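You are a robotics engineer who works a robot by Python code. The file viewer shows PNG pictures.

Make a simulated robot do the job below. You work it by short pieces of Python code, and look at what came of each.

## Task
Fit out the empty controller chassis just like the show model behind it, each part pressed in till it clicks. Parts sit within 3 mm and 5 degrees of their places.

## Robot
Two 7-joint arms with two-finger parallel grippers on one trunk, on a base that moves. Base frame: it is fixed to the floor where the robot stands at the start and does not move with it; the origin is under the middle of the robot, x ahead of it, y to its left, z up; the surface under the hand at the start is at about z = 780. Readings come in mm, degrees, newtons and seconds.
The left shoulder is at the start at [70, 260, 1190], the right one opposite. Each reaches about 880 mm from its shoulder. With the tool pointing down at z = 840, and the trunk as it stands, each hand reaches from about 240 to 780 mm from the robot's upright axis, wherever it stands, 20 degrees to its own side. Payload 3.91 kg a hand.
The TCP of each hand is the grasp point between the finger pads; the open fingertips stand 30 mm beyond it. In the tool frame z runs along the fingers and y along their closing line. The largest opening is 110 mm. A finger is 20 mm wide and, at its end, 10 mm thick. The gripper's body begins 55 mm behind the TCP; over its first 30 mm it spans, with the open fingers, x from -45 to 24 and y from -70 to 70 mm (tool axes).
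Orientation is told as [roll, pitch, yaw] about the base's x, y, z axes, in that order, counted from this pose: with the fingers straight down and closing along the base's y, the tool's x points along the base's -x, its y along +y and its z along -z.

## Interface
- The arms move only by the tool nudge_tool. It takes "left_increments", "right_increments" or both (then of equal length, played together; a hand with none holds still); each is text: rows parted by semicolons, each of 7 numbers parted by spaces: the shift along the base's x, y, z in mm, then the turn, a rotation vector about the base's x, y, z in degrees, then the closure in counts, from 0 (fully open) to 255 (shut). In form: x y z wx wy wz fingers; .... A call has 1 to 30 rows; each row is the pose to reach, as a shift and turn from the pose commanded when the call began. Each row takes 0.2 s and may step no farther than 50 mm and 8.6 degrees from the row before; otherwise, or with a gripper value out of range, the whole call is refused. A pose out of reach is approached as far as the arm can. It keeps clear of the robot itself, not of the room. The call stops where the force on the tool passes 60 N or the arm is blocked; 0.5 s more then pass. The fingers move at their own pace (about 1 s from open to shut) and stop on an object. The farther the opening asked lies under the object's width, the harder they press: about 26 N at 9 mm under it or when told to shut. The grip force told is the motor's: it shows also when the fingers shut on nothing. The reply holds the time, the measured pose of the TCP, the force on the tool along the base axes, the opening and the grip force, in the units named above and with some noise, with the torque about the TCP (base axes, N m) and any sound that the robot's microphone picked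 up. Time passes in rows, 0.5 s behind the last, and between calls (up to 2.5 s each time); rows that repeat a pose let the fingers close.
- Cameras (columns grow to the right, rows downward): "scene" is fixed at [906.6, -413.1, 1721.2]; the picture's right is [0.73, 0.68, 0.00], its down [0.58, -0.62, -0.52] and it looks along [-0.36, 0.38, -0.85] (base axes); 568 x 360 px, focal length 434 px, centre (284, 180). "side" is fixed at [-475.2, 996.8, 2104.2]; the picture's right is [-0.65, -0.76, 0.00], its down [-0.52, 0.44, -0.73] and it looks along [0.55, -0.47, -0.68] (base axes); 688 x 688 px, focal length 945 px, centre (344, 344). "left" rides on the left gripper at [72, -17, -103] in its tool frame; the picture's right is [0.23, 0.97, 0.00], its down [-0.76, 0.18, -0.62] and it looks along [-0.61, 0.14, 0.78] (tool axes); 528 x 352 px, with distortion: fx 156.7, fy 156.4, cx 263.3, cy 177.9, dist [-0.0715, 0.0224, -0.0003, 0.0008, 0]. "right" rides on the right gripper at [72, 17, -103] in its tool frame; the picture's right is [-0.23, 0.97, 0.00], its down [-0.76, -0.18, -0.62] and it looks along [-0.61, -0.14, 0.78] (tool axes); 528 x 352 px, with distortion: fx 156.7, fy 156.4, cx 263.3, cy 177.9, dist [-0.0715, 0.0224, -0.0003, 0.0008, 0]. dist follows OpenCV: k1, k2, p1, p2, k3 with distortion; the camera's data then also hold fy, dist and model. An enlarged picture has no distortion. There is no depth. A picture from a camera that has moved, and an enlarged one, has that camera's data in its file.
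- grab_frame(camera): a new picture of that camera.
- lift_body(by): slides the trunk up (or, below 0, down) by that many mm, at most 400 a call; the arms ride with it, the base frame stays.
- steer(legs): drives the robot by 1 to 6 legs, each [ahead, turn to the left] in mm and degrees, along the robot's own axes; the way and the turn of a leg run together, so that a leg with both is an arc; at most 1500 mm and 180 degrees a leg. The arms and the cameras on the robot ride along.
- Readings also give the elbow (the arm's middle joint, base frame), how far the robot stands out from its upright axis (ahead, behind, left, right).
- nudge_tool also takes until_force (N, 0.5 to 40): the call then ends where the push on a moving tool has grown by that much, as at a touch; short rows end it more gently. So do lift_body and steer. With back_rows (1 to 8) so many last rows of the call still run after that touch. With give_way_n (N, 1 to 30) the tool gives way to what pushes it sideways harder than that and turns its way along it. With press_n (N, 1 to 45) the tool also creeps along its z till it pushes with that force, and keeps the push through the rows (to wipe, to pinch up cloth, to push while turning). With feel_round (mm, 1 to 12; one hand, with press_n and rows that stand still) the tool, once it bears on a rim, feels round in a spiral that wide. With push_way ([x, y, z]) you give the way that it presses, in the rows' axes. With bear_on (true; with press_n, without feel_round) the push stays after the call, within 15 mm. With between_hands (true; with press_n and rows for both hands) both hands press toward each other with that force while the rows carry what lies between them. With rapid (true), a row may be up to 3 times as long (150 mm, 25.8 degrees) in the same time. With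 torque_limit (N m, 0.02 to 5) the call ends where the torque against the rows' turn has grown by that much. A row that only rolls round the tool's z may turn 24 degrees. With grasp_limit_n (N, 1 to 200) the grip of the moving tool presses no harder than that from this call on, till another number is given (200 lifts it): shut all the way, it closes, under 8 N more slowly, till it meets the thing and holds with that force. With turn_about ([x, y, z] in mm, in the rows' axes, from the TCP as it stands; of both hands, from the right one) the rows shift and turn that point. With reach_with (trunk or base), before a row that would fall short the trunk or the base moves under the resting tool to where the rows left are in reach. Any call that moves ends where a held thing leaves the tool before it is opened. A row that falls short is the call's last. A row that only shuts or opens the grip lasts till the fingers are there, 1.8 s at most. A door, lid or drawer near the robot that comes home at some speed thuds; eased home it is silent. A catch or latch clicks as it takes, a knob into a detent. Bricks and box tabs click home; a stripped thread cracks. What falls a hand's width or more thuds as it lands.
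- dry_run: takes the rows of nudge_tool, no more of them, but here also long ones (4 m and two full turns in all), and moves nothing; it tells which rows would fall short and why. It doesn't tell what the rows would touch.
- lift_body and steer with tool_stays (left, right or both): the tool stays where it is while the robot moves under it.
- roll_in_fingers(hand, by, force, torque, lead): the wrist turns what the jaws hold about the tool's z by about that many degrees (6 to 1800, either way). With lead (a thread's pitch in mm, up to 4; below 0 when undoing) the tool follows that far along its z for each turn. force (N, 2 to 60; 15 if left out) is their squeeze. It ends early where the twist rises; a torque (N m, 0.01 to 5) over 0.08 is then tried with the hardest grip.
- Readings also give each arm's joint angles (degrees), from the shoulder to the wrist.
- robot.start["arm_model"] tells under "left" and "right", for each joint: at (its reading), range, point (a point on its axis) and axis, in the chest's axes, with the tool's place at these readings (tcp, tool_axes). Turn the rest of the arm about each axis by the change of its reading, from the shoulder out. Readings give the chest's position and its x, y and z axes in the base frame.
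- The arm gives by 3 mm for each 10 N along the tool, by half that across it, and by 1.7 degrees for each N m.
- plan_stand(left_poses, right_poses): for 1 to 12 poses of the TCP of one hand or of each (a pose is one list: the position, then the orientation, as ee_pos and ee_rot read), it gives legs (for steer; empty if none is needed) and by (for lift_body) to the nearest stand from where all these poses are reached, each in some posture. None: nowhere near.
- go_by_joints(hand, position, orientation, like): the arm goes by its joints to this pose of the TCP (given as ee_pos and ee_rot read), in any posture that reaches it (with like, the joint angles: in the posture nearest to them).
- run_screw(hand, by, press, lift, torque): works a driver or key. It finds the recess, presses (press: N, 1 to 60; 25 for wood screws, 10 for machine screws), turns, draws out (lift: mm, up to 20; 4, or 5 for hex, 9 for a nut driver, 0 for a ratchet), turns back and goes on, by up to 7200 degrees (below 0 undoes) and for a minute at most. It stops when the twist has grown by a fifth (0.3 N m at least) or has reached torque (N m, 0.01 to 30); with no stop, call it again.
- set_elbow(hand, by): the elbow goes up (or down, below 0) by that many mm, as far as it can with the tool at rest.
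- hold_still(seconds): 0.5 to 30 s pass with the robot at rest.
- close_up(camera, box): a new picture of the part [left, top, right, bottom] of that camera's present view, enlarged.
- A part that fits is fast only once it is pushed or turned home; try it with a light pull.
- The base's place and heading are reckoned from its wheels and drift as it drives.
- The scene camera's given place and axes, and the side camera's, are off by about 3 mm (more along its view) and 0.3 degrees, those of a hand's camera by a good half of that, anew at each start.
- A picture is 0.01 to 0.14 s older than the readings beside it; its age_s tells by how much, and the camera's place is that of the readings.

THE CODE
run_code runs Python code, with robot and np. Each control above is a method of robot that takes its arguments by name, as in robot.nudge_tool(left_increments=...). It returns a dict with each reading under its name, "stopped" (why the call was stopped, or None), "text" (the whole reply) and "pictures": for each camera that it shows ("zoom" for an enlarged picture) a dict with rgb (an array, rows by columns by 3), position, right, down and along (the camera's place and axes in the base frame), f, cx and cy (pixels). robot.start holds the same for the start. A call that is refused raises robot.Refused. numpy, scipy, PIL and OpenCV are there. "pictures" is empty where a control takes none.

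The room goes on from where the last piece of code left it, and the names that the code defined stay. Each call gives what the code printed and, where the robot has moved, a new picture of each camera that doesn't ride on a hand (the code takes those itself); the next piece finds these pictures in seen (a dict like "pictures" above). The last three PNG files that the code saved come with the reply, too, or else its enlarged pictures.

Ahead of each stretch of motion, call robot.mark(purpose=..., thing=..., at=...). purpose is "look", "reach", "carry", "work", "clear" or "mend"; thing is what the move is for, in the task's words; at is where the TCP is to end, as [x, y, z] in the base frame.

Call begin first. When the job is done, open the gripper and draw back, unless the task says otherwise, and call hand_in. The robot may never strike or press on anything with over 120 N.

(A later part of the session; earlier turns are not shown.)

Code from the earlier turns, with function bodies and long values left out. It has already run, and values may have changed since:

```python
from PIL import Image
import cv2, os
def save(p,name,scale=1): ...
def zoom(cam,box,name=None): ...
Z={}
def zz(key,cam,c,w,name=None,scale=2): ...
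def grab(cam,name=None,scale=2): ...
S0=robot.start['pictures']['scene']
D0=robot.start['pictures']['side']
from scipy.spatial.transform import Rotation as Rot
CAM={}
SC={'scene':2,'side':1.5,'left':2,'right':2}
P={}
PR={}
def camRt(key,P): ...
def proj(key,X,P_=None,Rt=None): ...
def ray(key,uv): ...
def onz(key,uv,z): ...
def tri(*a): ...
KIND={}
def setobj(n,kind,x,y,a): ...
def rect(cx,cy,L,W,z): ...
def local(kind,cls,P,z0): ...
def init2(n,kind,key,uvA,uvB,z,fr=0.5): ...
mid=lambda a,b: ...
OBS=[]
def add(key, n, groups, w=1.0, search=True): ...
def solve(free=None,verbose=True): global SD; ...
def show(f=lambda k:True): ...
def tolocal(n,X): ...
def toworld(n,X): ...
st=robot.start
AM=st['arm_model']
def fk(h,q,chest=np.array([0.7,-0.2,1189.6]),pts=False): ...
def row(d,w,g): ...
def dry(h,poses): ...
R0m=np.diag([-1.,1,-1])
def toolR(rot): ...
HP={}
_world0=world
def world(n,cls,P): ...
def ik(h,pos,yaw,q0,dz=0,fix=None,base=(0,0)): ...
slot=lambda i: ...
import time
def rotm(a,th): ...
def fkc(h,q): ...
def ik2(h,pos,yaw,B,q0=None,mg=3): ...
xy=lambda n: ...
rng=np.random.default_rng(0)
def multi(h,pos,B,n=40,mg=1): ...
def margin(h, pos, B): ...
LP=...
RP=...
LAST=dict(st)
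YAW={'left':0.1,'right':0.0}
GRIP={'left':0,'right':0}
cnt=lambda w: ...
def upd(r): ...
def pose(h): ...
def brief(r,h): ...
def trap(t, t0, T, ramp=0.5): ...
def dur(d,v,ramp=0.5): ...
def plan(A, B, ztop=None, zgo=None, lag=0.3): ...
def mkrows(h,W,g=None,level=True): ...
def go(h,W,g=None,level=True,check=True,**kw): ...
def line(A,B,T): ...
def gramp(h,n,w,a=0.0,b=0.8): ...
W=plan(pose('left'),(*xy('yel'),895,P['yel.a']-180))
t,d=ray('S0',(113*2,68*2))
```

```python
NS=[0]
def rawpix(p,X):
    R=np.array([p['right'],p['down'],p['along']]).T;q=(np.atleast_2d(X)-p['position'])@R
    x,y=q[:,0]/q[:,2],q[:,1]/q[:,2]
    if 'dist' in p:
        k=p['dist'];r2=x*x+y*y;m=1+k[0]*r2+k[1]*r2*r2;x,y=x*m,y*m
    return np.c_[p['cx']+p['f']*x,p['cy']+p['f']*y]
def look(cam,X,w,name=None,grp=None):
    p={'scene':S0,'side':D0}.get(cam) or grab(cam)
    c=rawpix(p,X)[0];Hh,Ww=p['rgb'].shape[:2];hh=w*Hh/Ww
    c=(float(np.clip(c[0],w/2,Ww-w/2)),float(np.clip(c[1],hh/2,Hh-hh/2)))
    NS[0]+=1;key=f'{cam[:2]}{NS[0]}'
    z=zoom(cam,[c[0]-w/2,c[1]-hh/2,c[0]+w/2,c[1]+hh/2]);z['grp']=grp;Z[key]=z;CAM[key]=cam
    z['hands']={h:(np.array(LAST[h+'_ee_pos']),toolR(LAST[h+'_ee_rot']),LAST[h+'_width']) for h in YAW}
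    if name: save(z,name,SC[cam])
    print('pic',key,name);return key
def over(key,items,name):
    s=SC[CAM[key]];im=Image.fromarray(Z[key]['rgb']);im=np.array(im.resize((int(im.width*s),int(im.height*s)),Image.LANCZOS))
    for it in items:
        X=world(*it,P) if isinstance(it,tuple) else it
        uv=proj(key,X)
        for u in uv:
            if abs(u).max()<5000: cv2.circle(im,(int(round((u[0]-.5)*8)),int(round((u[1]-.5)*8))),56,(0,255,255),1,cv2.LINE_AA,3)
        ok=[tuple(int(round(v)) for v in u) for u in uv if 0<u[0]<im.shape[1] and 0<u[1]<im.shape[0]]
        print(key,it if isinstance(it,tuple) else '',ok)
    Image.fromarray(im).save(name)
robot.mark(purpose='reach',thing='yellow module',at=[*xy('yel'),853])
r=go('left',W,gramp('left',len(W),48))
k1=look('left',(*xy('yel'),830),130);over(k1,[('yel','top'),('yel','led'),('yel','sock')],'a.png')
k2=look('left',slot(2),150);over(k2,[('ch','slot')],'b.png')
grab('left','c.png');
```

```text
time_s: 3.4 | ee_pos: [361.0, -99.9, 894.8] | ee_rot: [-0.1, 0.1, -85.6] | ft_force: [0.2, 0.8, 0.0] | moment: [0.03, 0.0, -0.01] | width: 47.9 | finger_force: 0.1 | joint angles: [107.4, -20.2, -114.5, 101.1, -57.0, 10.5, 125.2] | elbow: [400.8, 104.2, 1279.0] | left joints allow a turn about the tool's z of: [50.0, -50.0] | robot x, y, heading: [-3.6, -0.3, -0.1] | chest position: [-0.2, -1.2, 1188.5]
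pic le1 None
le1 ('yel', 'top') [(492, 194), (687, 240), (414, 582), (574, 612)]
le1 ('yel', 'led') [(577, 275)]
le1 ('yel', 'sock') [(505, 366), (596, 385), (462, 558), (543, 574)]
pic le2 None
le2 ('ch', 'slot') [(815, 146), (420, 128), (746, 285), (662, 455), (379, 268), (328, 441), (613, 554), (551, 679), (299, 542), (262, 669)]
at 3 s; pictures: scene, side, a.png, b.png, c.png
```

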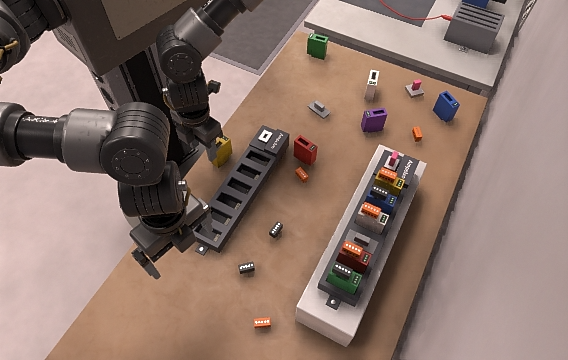

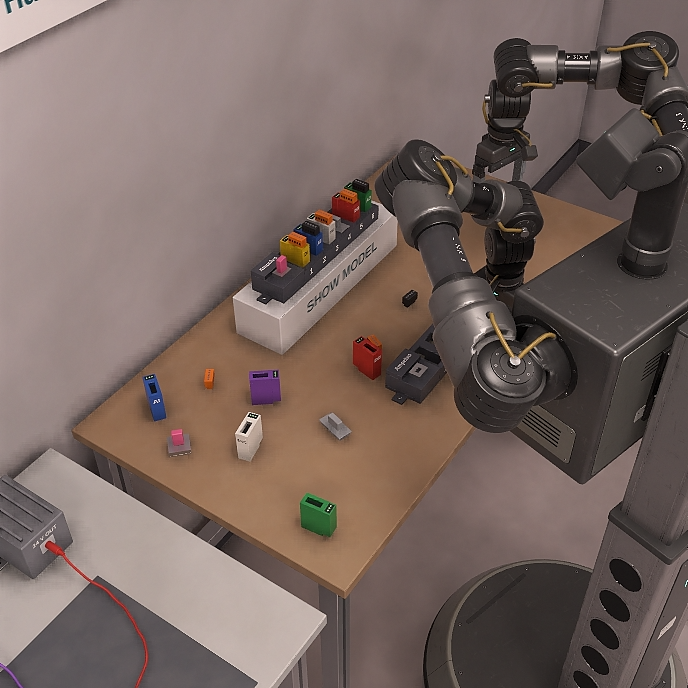

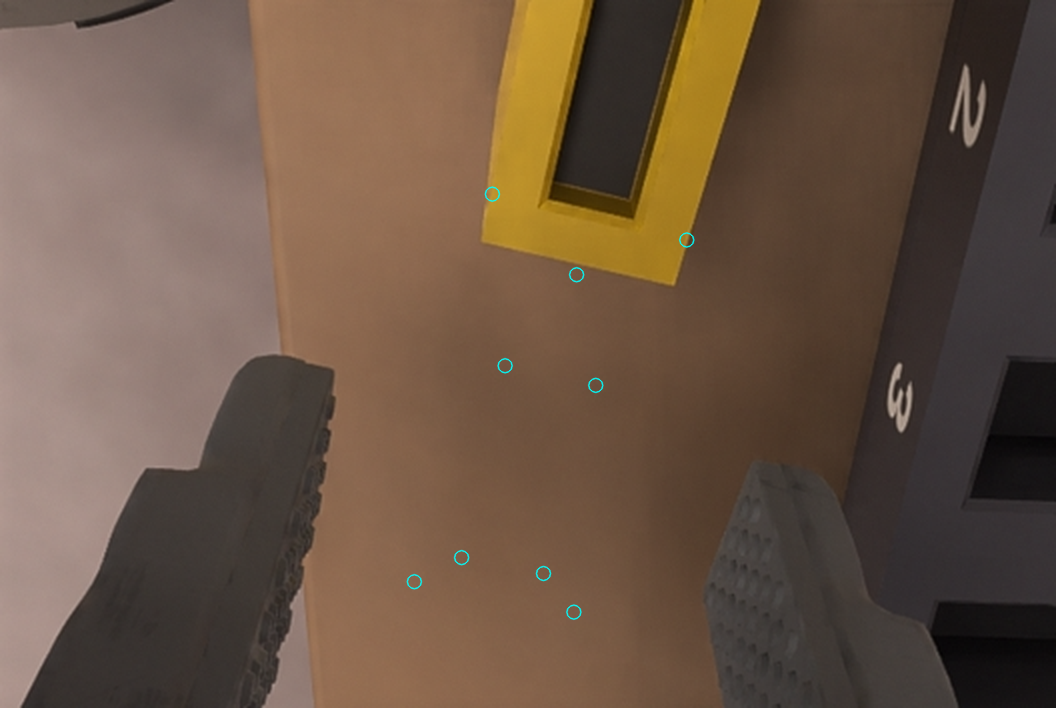

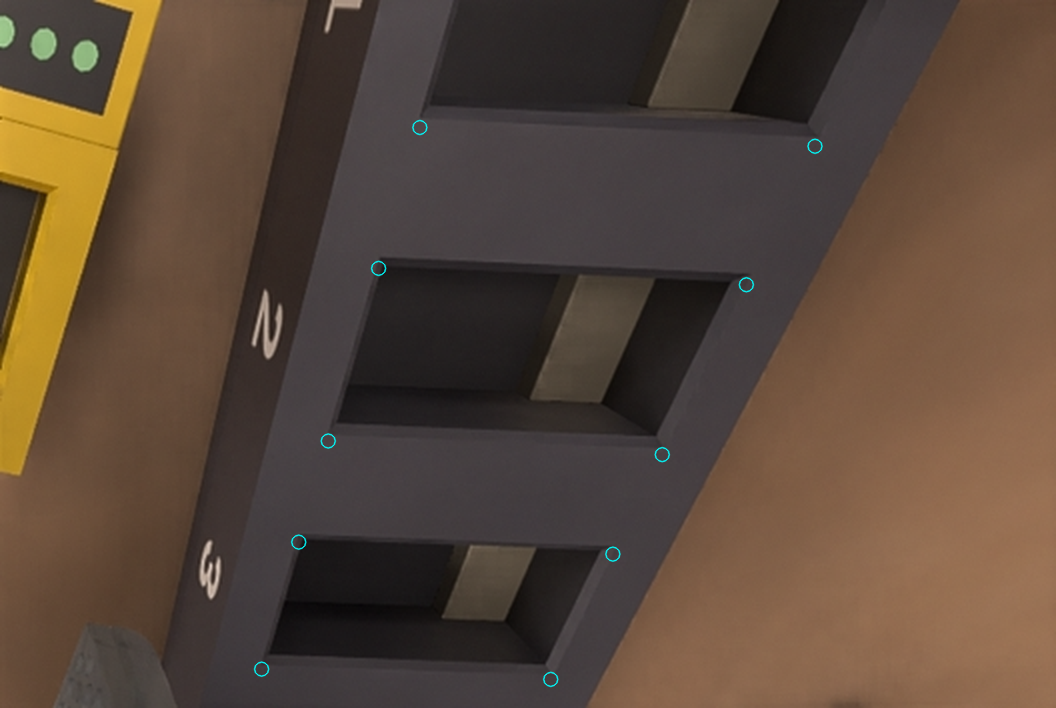

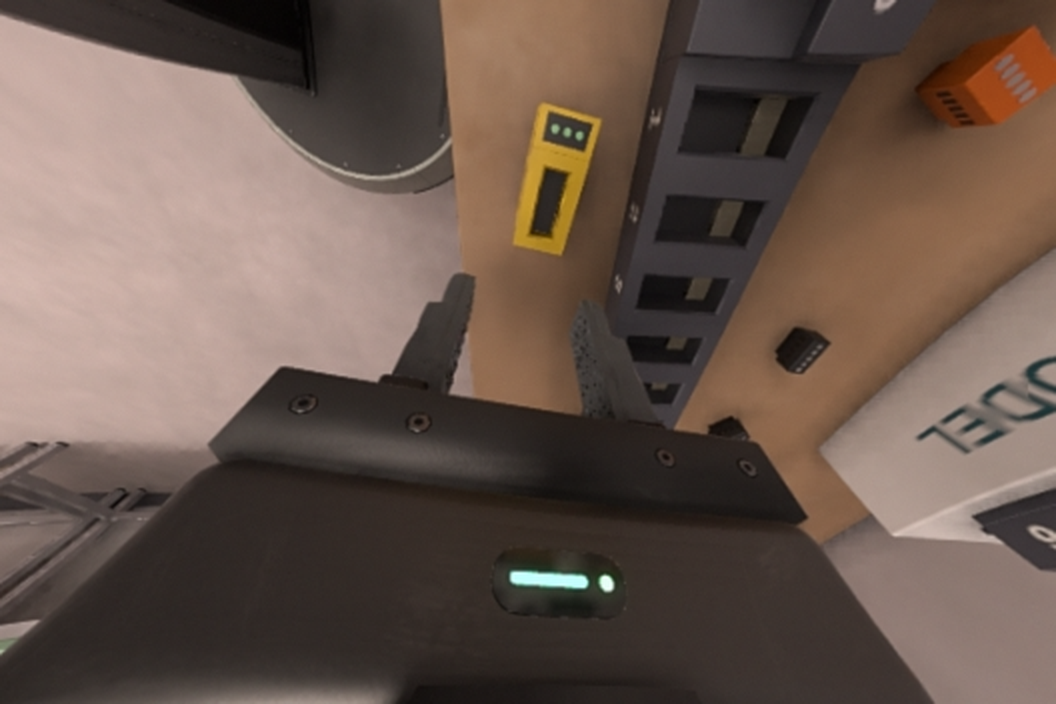

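```python
print(Z[k1]['position'],Z[k1]['along'],Z[k1]['age_s'],Z[k2]['position'])
print(r['text'])
k3=look('left',(357,-50,847),140,'a.png');print(Z[k3]['position'],Z[k3]['along'])
k4=look('left',slot(2),150);over(k4,[('ch','slot')],'b.png')
k5=look('scene',(357,-50,830),94,'c.png')
```

```text
[339.9 -27.  998.1] [ 0.19 -0.6  -0.78] 0.046 [339.9 -27.  998.1]
time_s: 3.4
left_ee_pos: [361.0, -99.9, 894.8]
left_ee_rot: [-0.1, 0.1, -85.6]
left_ft_force: [0.2, 0.8, 0.0]
left_moment: [0.03, 0.0, -0.01]
left_width: 47.9
left_finger_force: 0.1
left_joint angles: [107.4, -20.2, -114.5, 101.1, -57.0, 10.5, 125.2]
left_elbow: [400.8, 104.2, 1279.0]
right_ee_pos: [572.9, -314.1, 1014.1]
right_ee_rot: [0.0, 0.1, 0.0]
right_ft_force: [0.2, -0.1, -0.9]
right_moment: [0.03, -0.01, 0.02]
right_width: 110.1
right_finger_force: 0.1
right_joint angles: [110.5, 34.8, -109.3, 87.1, -83.7, 17.1, 140.4]
right_elbow: [379.2, -448.7, 1289.7]
left joints allow a turn about the tool's z of: [50.0, -50.0]
trunk travel left (down, up): [-700.0, 240.0]
robot x, y, heading: [-3.6, -0.3, -0.1]
stands out: [627.0, 284.0, 333.0, 533.0]
chest position: [-0.2, -1.2, 1188.5]
chest axes: [[1.0, 0.0, -0.0001], [0.0, 1.0, 0.0004], [0.0001, -0.0004, 1.0]]
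pic le3 a.png
[339.9 -27.  998.1] [ 0.19 -0.6  -0.78]
pic le4 None
le4 ('ch', 'slot') [(815, 146), (420, 128), (746, 285), (662, 455), (379, 268), (328, 441), (613, 554), (551, 679), (299, 542), (262, 669)]
pic sc5 c.png
at 3 s; pictures: a.png, b.png, c.png
```

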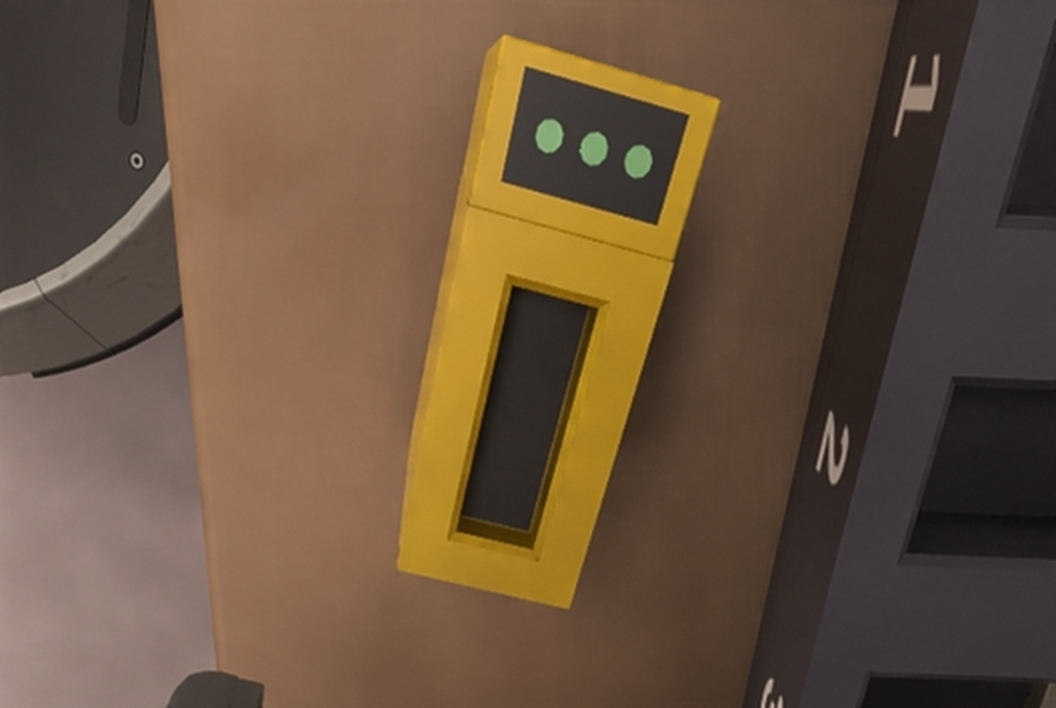

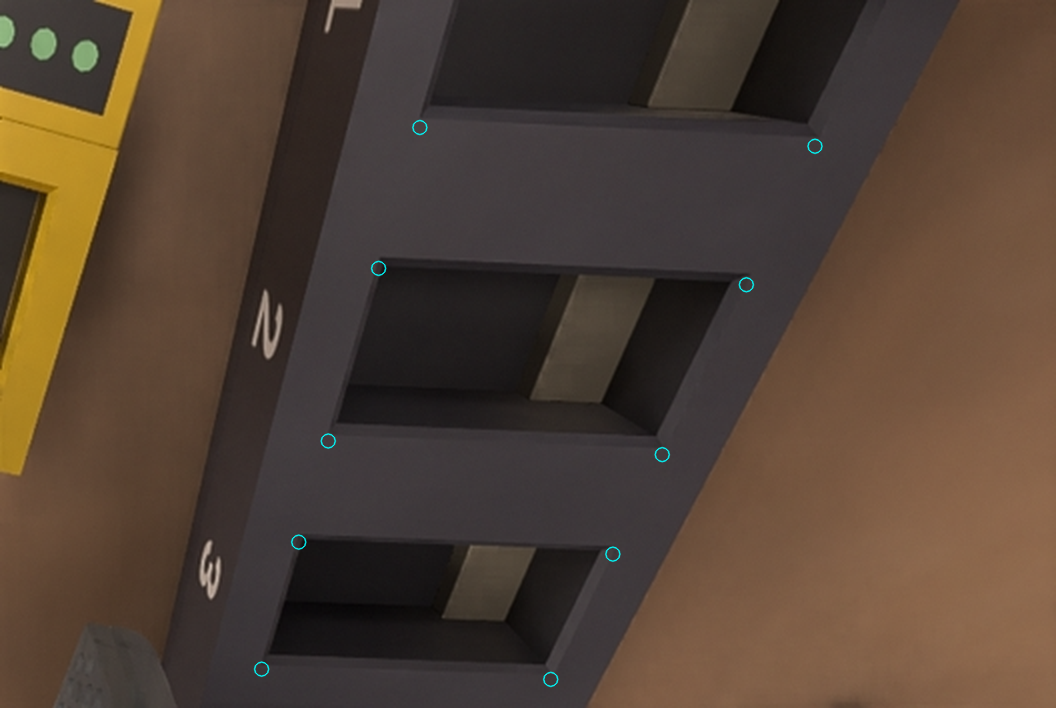

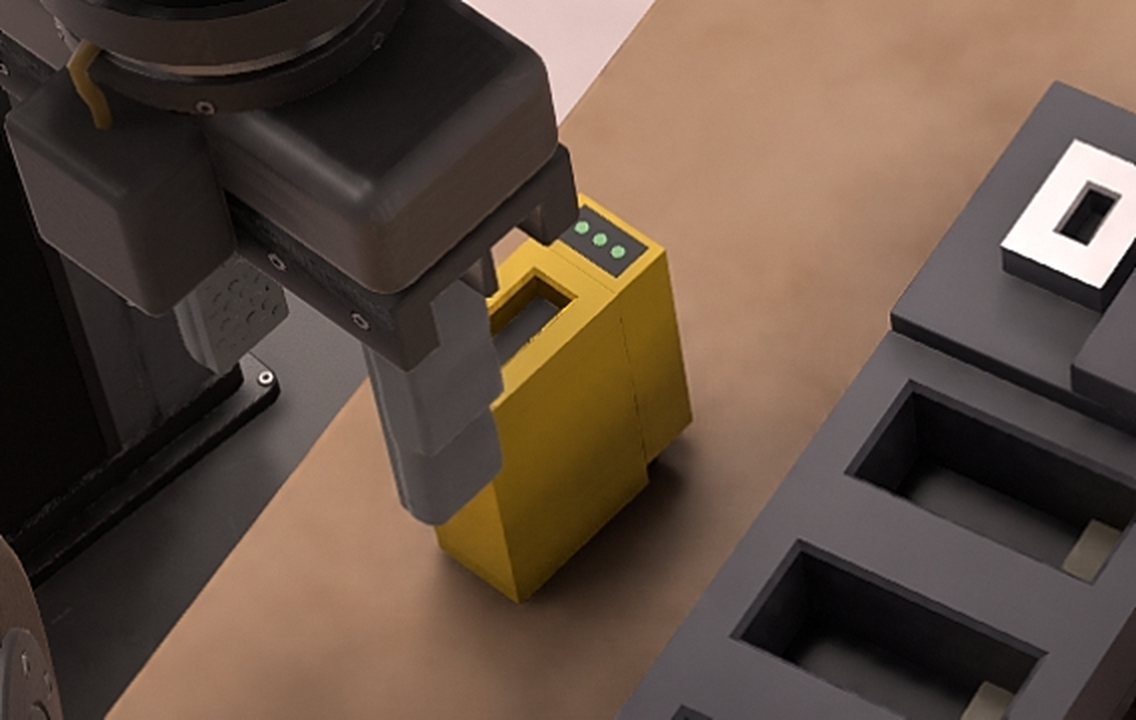

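```python
def renew(n):
    global OBS
    i=0
    while f'{n}_{i}' in KIND: i+=1
    m=f'{n}_{i}';setobj(m,KIND[n],P[n+'.x'],P[n+'.y'],P[n+'.a'])
    if n+'.z' in P: P[m+'.z']=P[n+'.z']
    OBS=[(o[0],m)+o[2:] if o[1]==n else o for o in OBS]
def addtips(key,h,uv,w=.4):
    n=f'{h}@{key}';HP[n]=Z[key]['hands'][h];add(key,n,dict(tip=uv),w,False)
renew('yel')
init2('yel','mod','le3',mid((397,569),(570,609)),mid((504,35),(720,99)),847.6)
add('le3','yel',dict(top=[(397,569),(570,609),(504,35),(720,99)],led=[(593.5,148.5)],sock=[(507,274),(610,302),(538,561),(447,539)]),.8,False)
add('sc5','yel',dict(top=[(665,250)],led=[(600,240)],bot=[(519,603),(439,545)],sock=[(535,267),(578,297)]),1,False)
add('le4','ch',dict(slot=[(422,117),(816,137),(380,257),(747,274),(663,445),(329,433),(299,535),(613,546),(551,672),(262,663)]),.7,False)
add('le3','ch',dict(slot=[(996,225),(952,376),(899,561)]),.7,False)
addtips('le1','left',[(334,370),(752,461),(705,598)])
solve();show(lambda k:k[:4] in('left','righ','scen','side','yel.') or k[0] in 'fm' or k[:2] in('ch','zt','sl','sL','sW','sx'))
print(rawpix(S0,[[P[n+'.x'],P[n+'.y'],815] for n in ('red','whi','blu','gre','pur','bla')]))
```

```text
rms 0.5693439549215729 [(('r1', 'ch', 'slot'), np.float64(3.1)), (('lf2', 'left_0', 'tip'), np.float64(3.8)), (('le1', 'left@le1', 'tip'), np.float64(4.3))]
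scene0=1.03±0.69; scene1=1.90±0.74; scene2=2.54±0.87; scene3=0.10±0.03; scene4=0.29±0.04; scene5=-0.30±0.02; side0=-4.09±1.00; side1=1.55±1.22; side2=-1.81±1.10; side3=0.02±0.03; side4=-0.05±0.03; side5=0.34±0.03; left0=-0.95±0.11; left1=-0.74±0.53; left2=1.76±0.68; left3=0.08±0.04; left4=-0.08±0.02; left5=0.14±0.02; right0=-4.25±0.26; right1=0.15±0.55; right2=0.91±0.72; right3=0.16±0.07; right4=-0.20±0.07; right5=0.04±0.04; zt=779.70±0.88; mL=55.88±0.07; mW=23.77±0.07; mH=67.47±0.14; sx=-7.47±0.08; sL=30.17±0.14; sW=12.20±0.14; chz=812.89±0.86; slL=59.49±0.08; slW=27.35±0.07; yel.x=357.39±0.11; yel.y=-49.15±0.15; yel.a=94.60±0.14; ch.x=471.01±0.16; ch.y=-109.81±0.15; ch.a=15.21±0.04; fw=9.85±0.11; fg=0.86±0.14; fz=29.35±0.81
[[307.67 150.83]
 [373.51  85.28]
 [448.25 106.18]
 [319.03  45.91]
 [375.82 120.01]
 [321.99 102.65]]
at 3 s; pictures: none, as the robot has not moved
```

```python
h='left'
G=(*xy('yel'),852,P['yel.a']-180)
robot.mark(purpose='reach',thing='yellow module',at=list(G[:3]))
W=line(pose(h),G,1.0);W=np.r_[W,[G]]
g=np.r_[gramp(h,len(W)-1,40),255]
r=go(h,W,g)
k=look('left',(*xy('yel'),845),190);over(k,[('yel','top'),('yel','led'),('yel','sock')],'a.png')
```

```text
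time_s: 5.2 | ee_pos: [357.1, -47.0, 854.0] | ee_rot: [-0.2, 0.1, -85.1] | ft_force: [0.1, -0.9, 0.3] | moment: [0.03, 0.02, -0.01] | width: 23.8 | finger_force: 26.0 | joint angles: [102.3, -14.9, -119.2, 108.4, -55.6, 1.8, 125.6] | elbow: [424.8, 137.1, 1250.8] | left joints allow a turn about the tool's z of: [150.0, -50.0] | robot x, y, heading: [-3.6, -0.3, -0.1] | chest position: [-0.1, -0.9, 1188.4]
pic le6 None
le6 ('yel', 'top') [(497, 187), (666, 225), (434, 485), (566, 508)]
le6 ('yel', 'led') [(570, 253)]
le6 ('yel', 'sock') [(508, 322), (587, 338), (472, 468), (541, 480)]
at 5 s; pictures: scene, side, a.png
```

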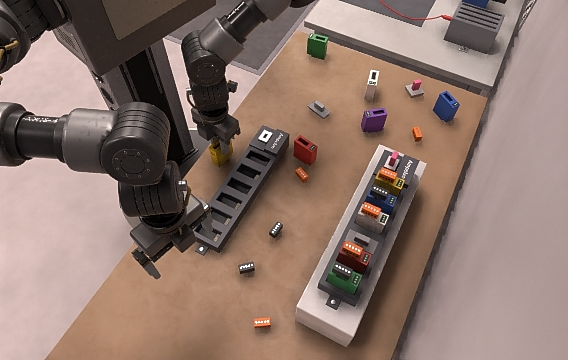

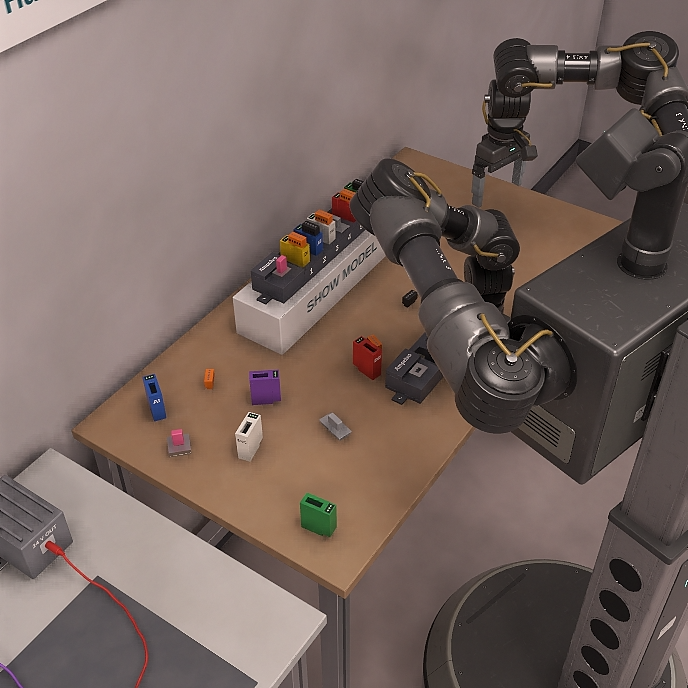

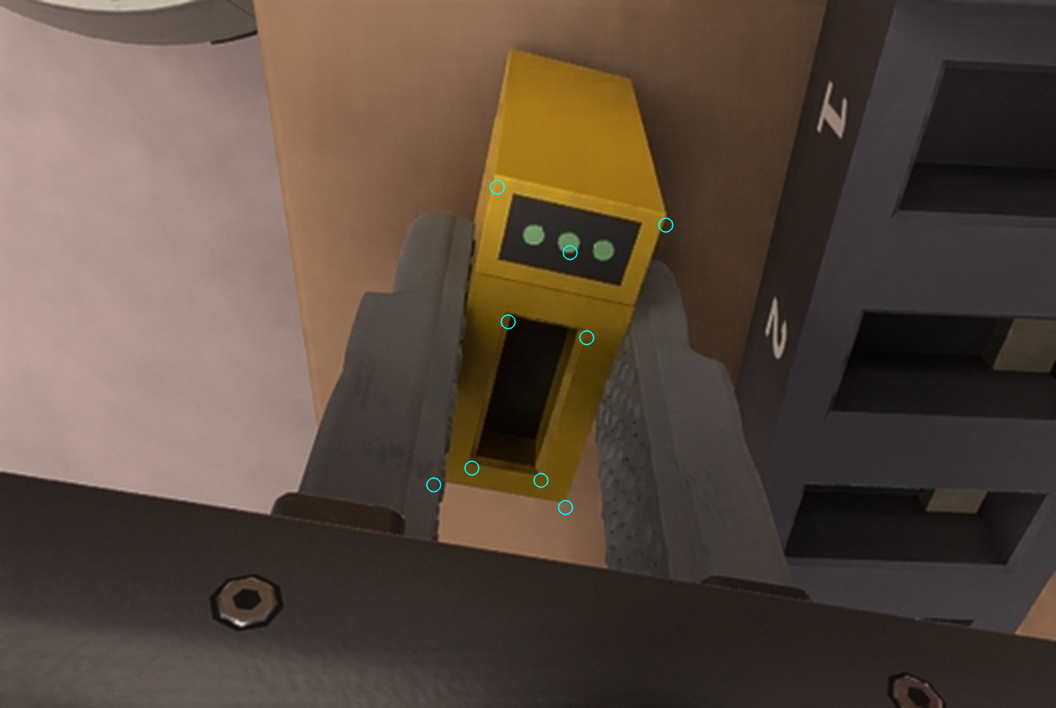

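```python
def mkgrp(g,keys,st_=0.8,sr=0.15):
    for i in range(6):
        P.setdefault(f'{g}_{i}',0.);PR[f'{g}_{i}']=(0.,st_ if i<3 else sr)
    for k in keys: Z[k]['grp']=g
def handpose(key,h,P):
    # true hand pose at the picture, by the picture's own offset
    T,R,w=Z[key]['hands'][h];g=Z[key].get('grp')
    if g:
        e=np.array([P[f'{g}_{i}'] for i in range(6)]);E=Rot.from_rotvec(np.radians(e[3:])).as_matrix();c=np.array(Z[key]['position'])
        T=c+e[:3]+E@(T-c);R=E@R
    return T,R,w
for k_ in Z:
    if 'hands' not in Z[k_]: Z[k_]['hands']={hh:HP[hh+'_0'] for hh in YAW}
HK={'left_0':('lf1','left'),'right_0':('rf1','right'),'left@le1':('le1','left')}
HELD={}  # name->(key,hand); pose in tool frame
def heldRT(n,P):
    T,R,w=handpose(*HELD[n],P)
    Rl=R0m@Rot.from_euler('xyz',[P[n+'.rx'],P[n+'.ry'],P[n+'.a']],degrees=True).as_matrix()
    return T+R@np.array([P[n+'.x'],P[n+'.y'],P[n+'.z']]),R@Rl
_local0=local
def local(kind,cls,P,z0):
    if kind=='mod' and cls=='nb': return rect(0,0,P['mL'],P['mW'],z0+P['nH'])[:2]
    if kind=='mod' and cls=='leds': return [(P['ledx'],i*P['ledp'],z0+P['mH']+0.4) for i in(-1,0,1)]
    return _local0(kind,cls,P,z0)
P['nH']=6.;P['ledp']=5.5
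def world(n,cls,P):
    if n in HK:
        T,R,w=handpose(*HK[n],P)
        X=np.array([(sx*P['fw'],sy*(w/2+P['fg']),P['fz']) for sx in(1,-1) for sy in(1,-1)])
        return T+X@R.T
    if n in HELD:
        T,R=heldRT(n,P);return T+np.array(local(KIND[n],cls,P,0.))@R.T
    return _world0(n,cls,P)
def addtips(key,h,uv,w=.4):
    n=f'{h}@{key}';HK[n]=(key,h);add(key,n,dict(tip=uv),w,False)
def held(n,kind,key,h,z,a,x=0.,y=0.,sz=0.7):
    KIND[n]=kind;HELD[n]=(key,h)
    for kk,v,s in(('x',x,2),('y',y,1),('z',z,sz),('a',a,.7),('rx',0,.4),('ry',0,.5)): P[f'{n}.{kk}']=v;PR[f'{n}.{kk}']=(v,s)
mkgrp('gL0',[k_ for k_ in Z if CAM.get(k_)=='left' and not k_.startswith('le')])
mkgrp('gR0',[k_ for k_ in Z if CAM.get(k_)=='right'])
mkgrp('g1',['le1','le2','le3','le4']);mkgrp('g2',['le6'])
add('le6','ch',dict(slot=[(944,61),(893,217),(862,311),(826,418),(806,486),(1048,493),(1006,568)]),.7,False)
held('yelH','mod','le6','left',854-P['zt'],180)
add('le6','yelH',dict(top=[(496,174),(665,212),(565,502)],leds=[(533.5,235),(568.5,242.5),(603,250)],nb=[(511,49),(631,78)],sock=[(507,314),(586,330),(540,474),(471,462)]),.8,False)
t0=time.time();solve();print(time.time()-t0)
show(lambda k:k[:4] in('left','righ','scen','side','yel.','yelH') or k[0] in 'fmn' or k[:2] in('ch','zt','gL','gR','g1','g2'))
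```

```text
rms 0.5782338860127237 [(('le1', 'left@le1', 'tip'), np.float64(4.6)), (('le6', 'ch', 'slot'), np.float64(5.7))]
4.0567467212677
scene0=1.36±1.02; scene1=1.90±0.83; scene2=2.89±1.57; scene3=0.09±0.03; scene4=0.27±0.05; scene5=-0.38±0.06; side0=-2.28±1.82; side1=1.37±1.27; side2=-1.33±2.77; side3=0.01±0.04; side4=-0.10±0.05; side5=0.28±0.05; left0=-1.34±0.29; left1=-1.08±0.46; left2=1.74±0.56; left3=0.07±0.10; left4=0.05±0.09; left5=0.03±0.08; right0=-4.52±0.40; right1=-0.38±0.52; right2=0.97±0.63; right3=0.01±0.12; right4=-0.11±0.12; right5=0.01±0.09; zt=779.80±0.79; mL=55.85±0.11; mW=23.74±0.07; mH=67.45±0.16; chz=813.07±0.78; yel.x=357.62±0.49; yel.y=-49.56±0.49; yel.a=94.70±0.16; ch.x=471.25±0.48; ch.y=-110.01±0.49; ch.a=15.27±0.07; fw=9.85±0.10; fg=0.95±0.18; fz=29.75±0.64; nH=6.23±1.52; gL0_0=-0.15±0.58; gL0_1=0.29±0.60; gL0_2=0.17±0.49; gL0_3=-0.04±0.09; gL0_4=-0.02±0.10; gL0_5=-0.08±0.09; gR0_0=-0.02±0.60; gR0_1=0.15±0.61; gR0_2=-0.14±0.56; gR0_3=0.01±0.11; gR0_4=0.01±0.11; gR0_5=-0.05±0.11; g1_0=0.24±0.53; g1_1=-0.78±0.54; g1_2=-0.23±0.51; g1_3=0.03±0.12; g1_4=-0.14±0.12; g1_5=-0.06±0.10; g2_0=-0.22±0.57; g2_1=0.10±0.55; g2_2=0.40±0.64; g2_3=-0.01±0.13; g2_4=-0.14±0.14; g2_5=0.21±0.14; yelH.x=-0.26±0.55; yelH.y=-0.09±0.29; yelH.z=74.00±0.59; yelH.a=180.03±0.21; yelH.rx=-0.46±0.22; yelH.ry=0.09±0.30
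at 5 s; pictures: none, as the robot has not moved
```

```python
OBS=[o for o in OBS if not(o[0]=='le6' and tuple(o[4])==(1048,493))]
B=(*slot(1)[:2],895,P['ch.a']-180)
robot.mark(purpose='carry',thing='yellow module',at=[*slot(1)[:2],862])
W=plan(pose(h),B,912,872);print(W)
r=go(h,W)
k=look('left',slot(1)+[0,0,15],170);over(k,[('ch','slot')],'a.png')
k2=look('scene',slot(1)+[0,0,15],94);over(k2,[('ch','slot')],'b.png')
```

```text
[[ 357.1   -47.    857.62  -85.1 ]
 [ 357.1   -47.    875.8   -85.1 ]
 [ 358.53  -46.18  899.68  -86.46]
 [ 364.38  -42.82  911.26  -92.02]
 [ 372.66  -38.06  912.    -99.89]
 [ 381.02  -33.26  912.   -107.83]
 [ 389.38  -28.46  912.   -115.78]
 [ 397.75  -23.66  912.   -123.72]
 [ 406.11  -18.85  912.   -131.66]
 [ 414.47  -14.05  912.   -139.61]
 [ 422.83   -9.25  912.   -147.55]
 [ 431.19   -4.45  912.   -155.5 ]
 [ 438.2    -0.42  911.91 -162.16]
 [ 440.81    1.08  906.91 -164.64]
 [ 440.91    1.13  897.57 -164.73]
 [ 440.91    1.13  895.   -164.73]]
time_s: 8.8 | ee_pos: [440.6, -1.2, 893.6] | ee_rot: [0.4, 0.0, -164.9] | ft_force: [-0.9, 0.5, -0.5] | moment: [-0.02, 0.0, -0.04] | width: 23.4 | finger_force: 26.2 | joint angles: [109.9, -6.3, -124.6, 104.5, -49.7, 10.6, 33.6] | elbow: [424.8, 192.1, 1299.7] | left joints allow a turn about the tool's z of: [210.0, -140.0] | robot x, y, heading: [-3.6, -0.3, -0.1] | chest position: [0.3, -0.2, 1191.0]
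pic le7 None
le7 ('ch', 'slot') [(499, 168), (643, 204), (444, 452), (564, 476), (738, 227), (871, 260), (644, 492), (757, 515), (960, 282), (832, 530), (939, 551), (1009, 565)]
pic sc8 None
sc8 ('ch', 'slot') [(697, 405), (633, 502), (451, 296), (385, 390), (589, 569), (523, 669), (339, 456), (271, 553), (223, 622)]
at 9 s; pictures: scene, side, a.png, b.png
```

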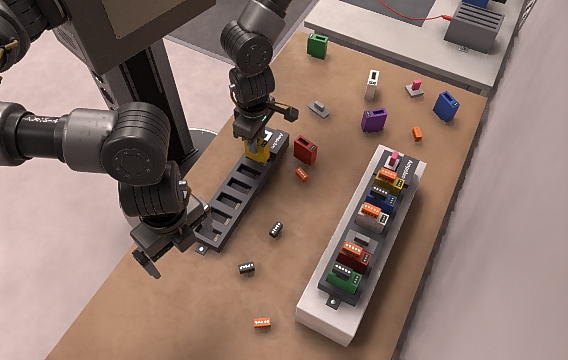

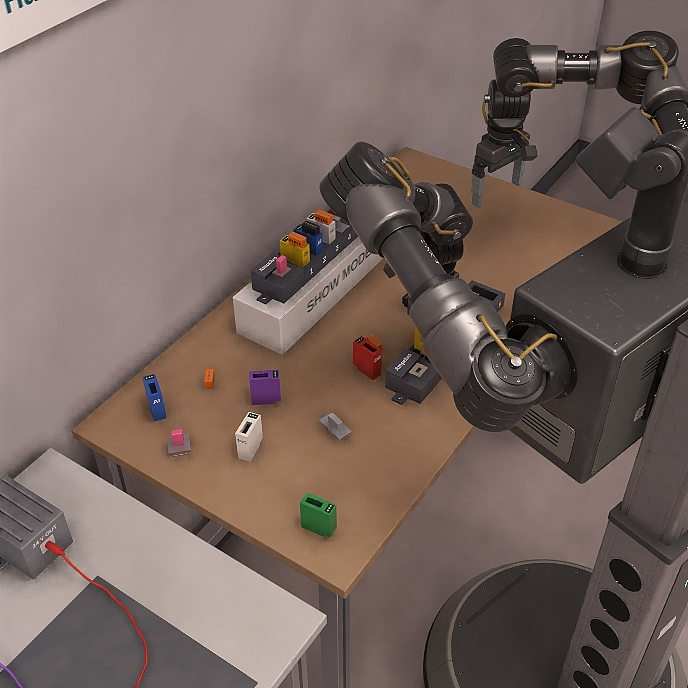

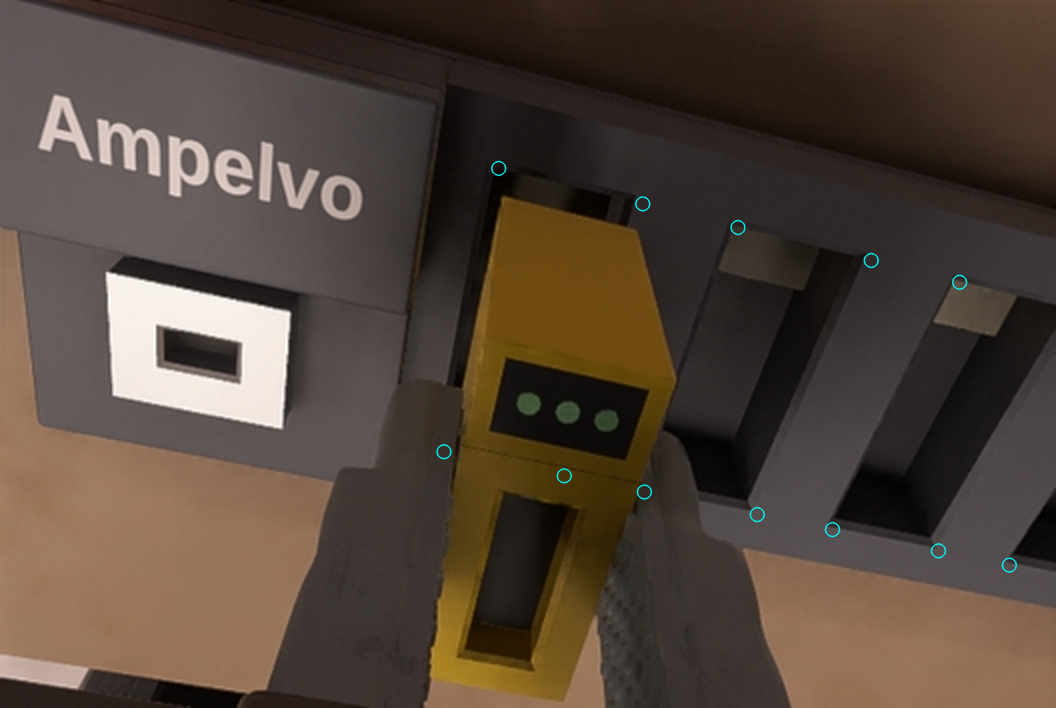

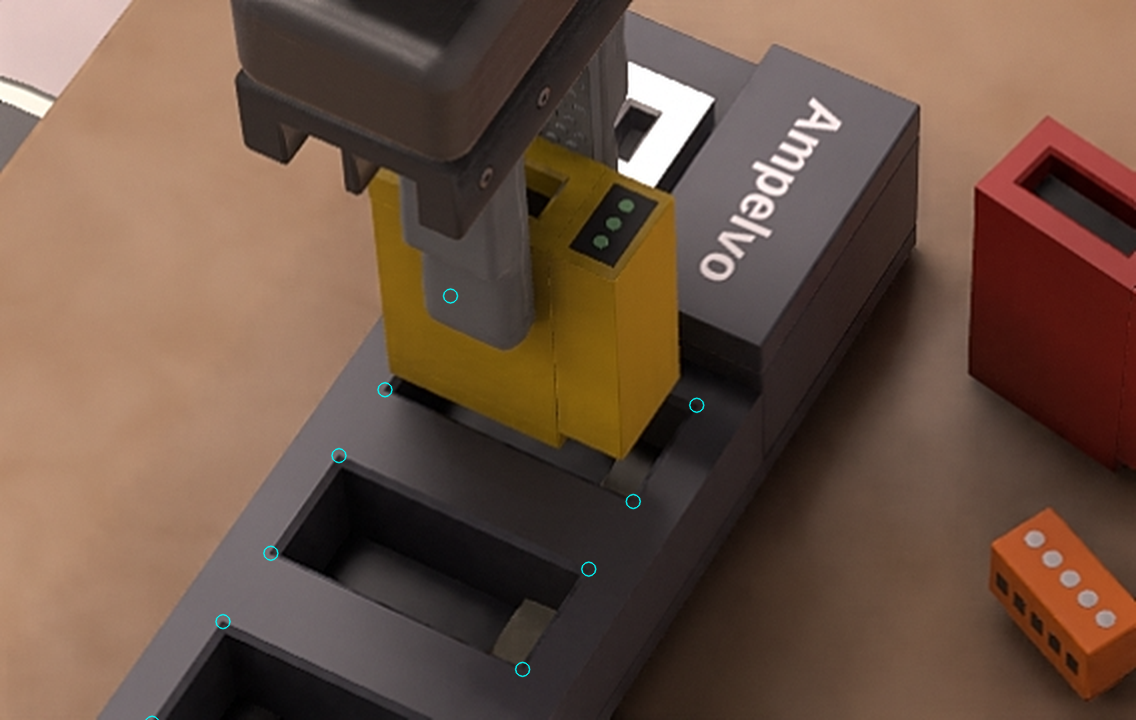

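```python
mkgrp('g3',['le7'])
add('le7','ch',dict(boss=[(106,272),(292,311),(283,429),(112,396)],usb=[(157,324),(242,341),(241,383),(158,367)]),1,False)
add('le7','ch',dict(slot=[(492,163),(733,222),(868,255),(753,509),(829,526),(936,546),(955,277)]),.5,False)
held('yelH2','mod','le7','left',74,180)
add('le7','yelH2',dict(top=[(483,339),(676,381),(563,701)],leds=[(528.5,403.5),(567.5,412),(606,420.5)],nb=[(502,196),(638,229)],sock=[(497,489),(585,507),(535,671),(458,656)]),.8,False)
add('sc8','yelH2',dict(leds=[(626.5,205),(613.5,223.5),(601,242)],top=[(673,195),(615,279),(369,182)],nb=[(622,459),(680,376)],bot=[(390,373)]),1,False)
solve()
show(lambda k:k[:4] in('left',) or k[:5]=='yelH2' or k[0] in 'fn' or k[:2] in('ch','zt','gL','g1','g2','g3'))
def offs(n,tgt,ref='ch'):
    T,R=heldRT(n,P);e=Rot.from_matrix(R).as_euler('xyz',degrees=True)
    print('bottom',T,'euler',e,'ref yaw',round(P[ref+'.a'],2),'need shift',np.array(tgt)-T);return np.array(tgt)-T
d=offs('yelH2',slot(1))
```

```text
rms 0.6131776882168817 [(('le1', 'left@le1', 'tip'), np.float64(4.6)), (('le6', 'ch', 'slot'), np.float64(3.6)), (('sc8', 'yelH2', 'top'), np.float64(8.3))]
left0=-1.18±0.27; left1=-1.23±0.39; left2=2.18±0.47; left3=0.09±0.09; left4=0.01±0.08; left5=0.04±0.08; zt=779.57±0.65; chz=812.85±0.64; ch.x=471.46±0.43; ch.y=-109.72±0.45; ch.a=15.29±0.07; fw=9.85±0.10; fg=0.90±0.17; fz=30.02±0.56; nH=6.49±0.36; gL0_0=-0.06±0.56; gL0_1=0.49±0.59; gL0_2=0.47±0.46; gL0_3=-0.01±0.08; gL0_4=-0.03±0.09; gL0_5=-0.04±0.08; g1_0=0.21±0.51; g1_1=-0.44±0.51; g1_2=0.05±0.48; g1_3=0.05±0.12; g1_4=-0.17±0.12; g1_5=-0.02±0.09; g2_0=0.05±0.55; g2_1=0.46±0.53; g2_2=0.39±0.63; g2_3=0.00±0.13; g2_4=-0.14±0.15; g2_5=0.09±0.13; g3_0=-0.53±0.51; g3_1=-1.29±0.55; g3_2=-0.75±0.49; g3_3=-0.07±0.11; g3_4=-0.03±0.10; g3_5=0.05±0.10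; yelH2.x=1.67±0.30; yelH2.y=-2.99±0.20; yelH2.z=73.39±0.49; yelH2.a=180.22±0.17; yelH2.rx=-0.42±0.15; yelH2.ry=-0.33±0.15
bottom [441.17   0.07 819.45] euler [-0.89 -0.34 15.37] ref yaw 15.29 need shift [-0.09  1.36 -6.6 ]
at 9 s; pictures: none, as the robot has not moved
```

```python
for k_ in ('lf1','le1','le6','le7'):
    T,R,w=Z[k_]['hands']['left'];p=Z[k_];Rc=np.array([p['right'],p['down'],p['along']]).T
    print(k_,R.T@(p['position']-T),Rot.from_matrix(R.T@Rc).as_euler('xyz',degrees=True))
def fkr(r,h):
    p,R,_,_=fkc(h,r[h+'_joint angles']);C=np.array(r['chest axes']).T
    return C@p+r['chest position'],Rot.from_matrix(C@R@R0m.T).as_euler('xyz',degrees=True)
print(fkr(LAST,'left'),LAST['left_ee_pos'],LAST['left_ee_rot'])
print(grab('left')['position'],Z['le7']['position'])
```

```text
lf1 [  72.53  -14.67 -104.2 ] [-38.48  -0.06  76.92]
le1 [  74.48  -15.63 -103.14] [-38.72  -0.09  76.81]
le6 [  72.45  -15.64 -102.52] [-38.71  -0.01  76.9 ]
le7 [  73.86  -18.5  -104.33] [-38.49  -0.08  76.75]
(array([439.49,   0.04, 894.55]), array([   0.33,   -0.07, -164.92])) [440.6, -1.2, 893.6] [0.4, 0.0, -164.9]
[506.9  36.6 997.8] [506.9  36.6 997.8]
at 9 s; pictures: none, as the robot has not moved
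```

```python
OBS=[o for o in OBS if not(o[0]=='sc8' and tuple(o[4])==(369,182))]
def corr(n,tgt,yaw,gain=0.8):
    T,R=heldRT(n,P);Th=handpose(*HELD[n],P)[0]
    w=(Rot.from_euler('z',yaw,degrees=True)*Rot.from_matrix(R).inv()).as_rotvec()*np.array([gain,gain,1])
    d=np.array(tgt)-T-np.cross(w,[0,0,T[2]-Th[2]])
    print('corr',d,np.degrees(w));return d,np.degrees(w)
def rel(h,rows,**kw):
    r=robot.nudge_tool(**{h+'_increments':';'.join(row(x[:3],x[3:6],x[6]) for x in rows)},**kw)
    GRIP[h]=rows[-1][6];upd(r);brief(r,h);return r
def lower(h,d,w,depth,force,step=5.):
    gap=-d[2];z1=max(gap-3,0.5)
    rows=[[*(d[:2]*0.7),-z1*0.4,*(w*0.7),255],[*d[:2],-z1,*w,255]]
    n=int(np.ceil((gap+depth-z1)/step))
    rows+=[[*d[:2],-z,*w,255] for z in np.linspace(z1,gap+depth,n+1)[1:]]
    return rel(h,rows,until_force=force)
d,w=corr('yelH2',slot(1),P['ch.a'])
robot.mark(purpose='work',thing='yellow module',at=[*slot(1)[:2],861.5])
r=lower(h,d,w,28,8)
```

```text
corr [ 0.49  0.57 -6.6 ] [ 0.62  0.45 -0.08]
stopped: stopped in row 9 (left hand): the force on the tool changed by as much as was asked; the commanded pose now lies on the row's line, as far along as the tool got | time_s: 11.1 | ee_pos: [441.7, 1.4, 869.4] | ee_rot: [-0.5, -0.4, -164.8] | ft_force: [0.2, 0.7, -5.5] | moment: [0.02, 0.02, -0.01] | width: 23.4 | finger_force: 26.7 | joint angles: [106.7, -7.2, -126.2, 102.2, -49.7, 9.3, 32.3] | elbow: [433.2, 190.9, 1279.5] | left joints allow a turn about the tool's z of: [210.0, -150.0] | robot x, y, heading: [-3.6, -0.3, -0.1] | chest position: [0.4, -0.4, 1190.7] | stopped in row 9 (left hand): the force on the tool changed by as much as was asked; the commanded pose now lies on the row's line, as far along as the tool got
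at 11 s; pictures: scene, side
```

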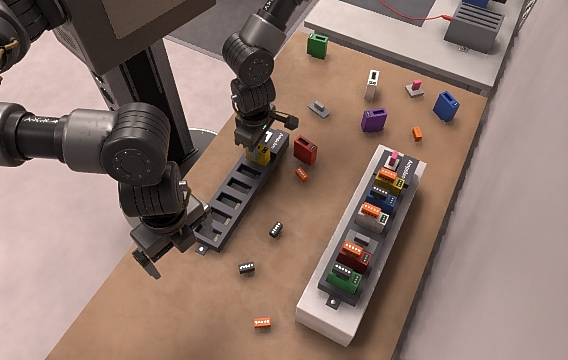

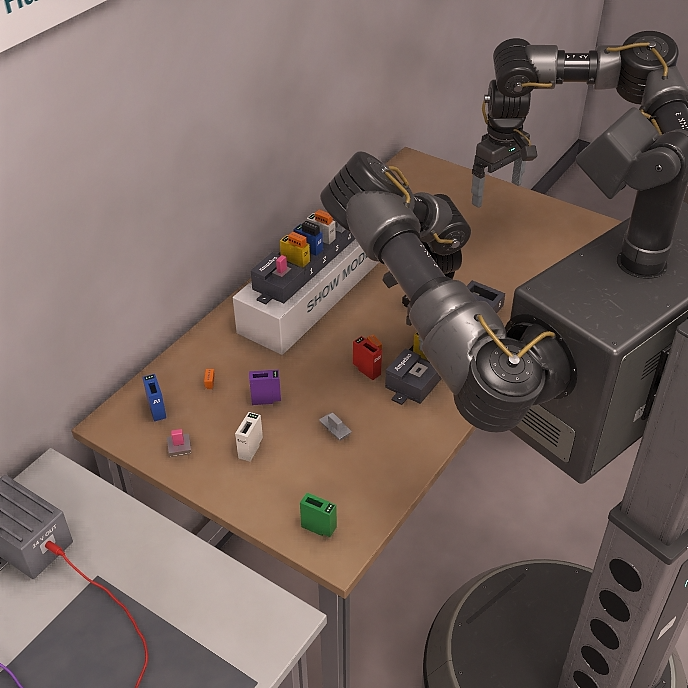

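```python
MT=42.2
def seatpts(i,dz=0):
    y=(3.5-i)*P['pitch'];z=P['chz']+MT+dz
    return np.array([toworld('ch',(P['ledx'],y+j*P['ledp'],z+0.4)) for j in(-1,0,1)])
def blobs(key,kind):
    a=Z[key]['rgb'].astype(float);s=SC[CAM[key]];R_,G_,B_=a[...,0],a[...,1],a[...,2]
    m=(G_-R_>0.13*G_)&(G_-B_>0.13*G_)&(G_>45)&(R_>0.55*G_)
    n,lab,stt,cen=cv2.connectedComponentsWithStats(m.astype(np.uint8))
    return np.array([(cen[i]+0.5)*s for i in range(1,n) if 12<stt[i,4]<400 and stt[i,4]>0.55*stt[i,2]*stt[i,3]])
def modheight(i,cam='scene',name='a.png'):
    X=seatpts(i);k=look(cam,X[1],94 if cam=='scene' else 115);over(k,[X],name);b=blobs(k,'led');uv=proj(k,X)
    if len(b)==0: print('no leds');return
    b=b[np.linalg.norm(b-uv[1],axis=1)<70];print(b)
    if len(b)==3:
        e=b.mean(0)-uv[1];J=proj(k,X[1]+[0,0,1])[0]-uv[1];dz=e@J/(J@J);print('above seat by',round(dz,2),'across px',e-dz*J)
modheight(1)
k=look('left',slot(1)+[0,0,25],170,'b.png')
```

```text
pic sc9 None
sc9  [(524, 375), (536, 357), (549, 339)]
[[548.35 320.23]
 [536.94 337.85]
 [524.64 356.52]]
above seat by 6.45 across px [ 1.12 -0.06]
pic le10 b.png
at 11 s; pictures: a.png, b.png
```

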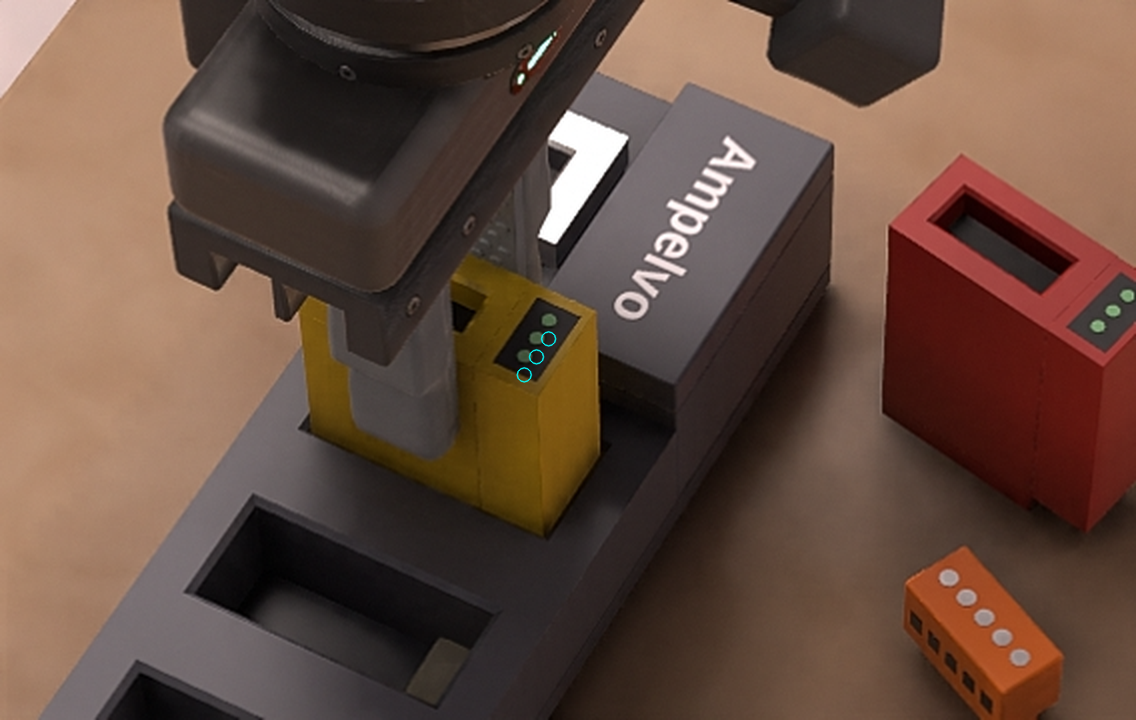

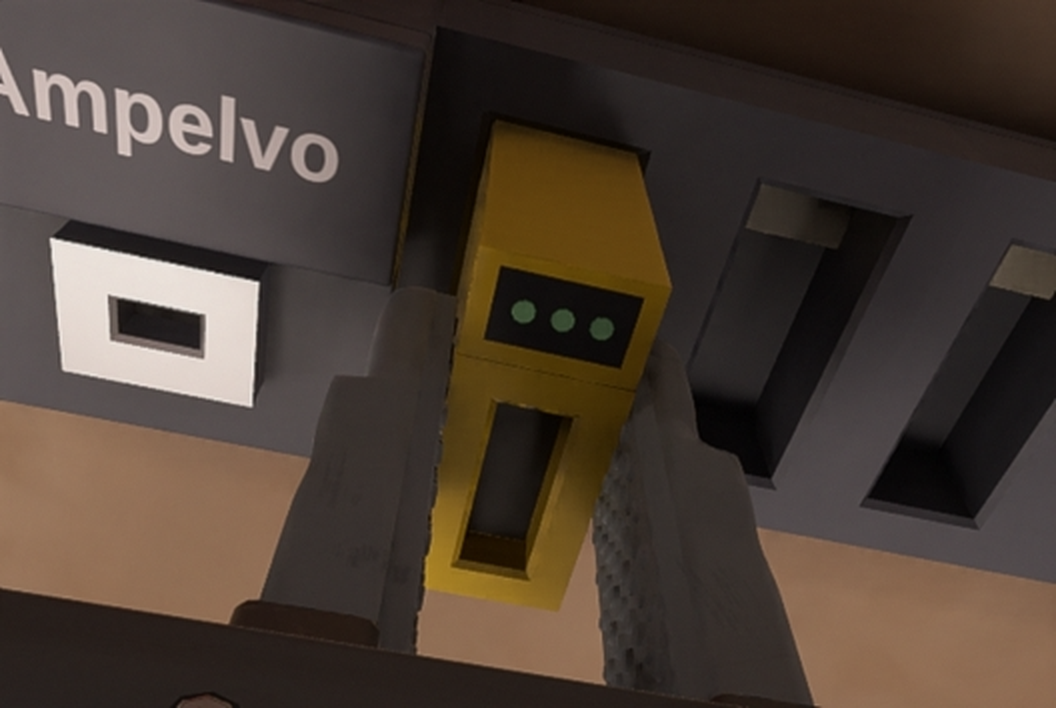

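```python
r=rel(h,[[0,0,-z,0,0,0,255] for z in (3,6,9,12,14,16)],until_force=38)
modheight(1)
```

```text
time_s: 12.5 | ee_pos: [441.2, 0.9, 861.1] | ee_rot: [-0.3, -0.2, -164.9] | ft_force: [-1.0, 2.5, 18.8] | moment: [0.07, 0.08, -0.03] | width: 23.4 | finger_force: 25.7 | joint angles: [105.5, -7.4, -126.7, 101.4, -49.6, 8.5, 31.8] | elbow: [432.8, 189.7, 1272.5] | left joints allow a turn about the tool's z of: [210.0, -150.0] | robot x, y, heading: [-3.6, -0.3, -0.1] | chest position: [-1.1, 0.8, 1190.2] | heard: snap
pic sc11 None
sc11  [(524, 375), (536, 357), (549, 339)]
[[549.19 340.69]
 [537.19 358.69]
 [524.62 376.19]]
above seat by -0.6 across px [ 0.42 -0.02]
at 13 s; pictures: scene, side, a.png
```

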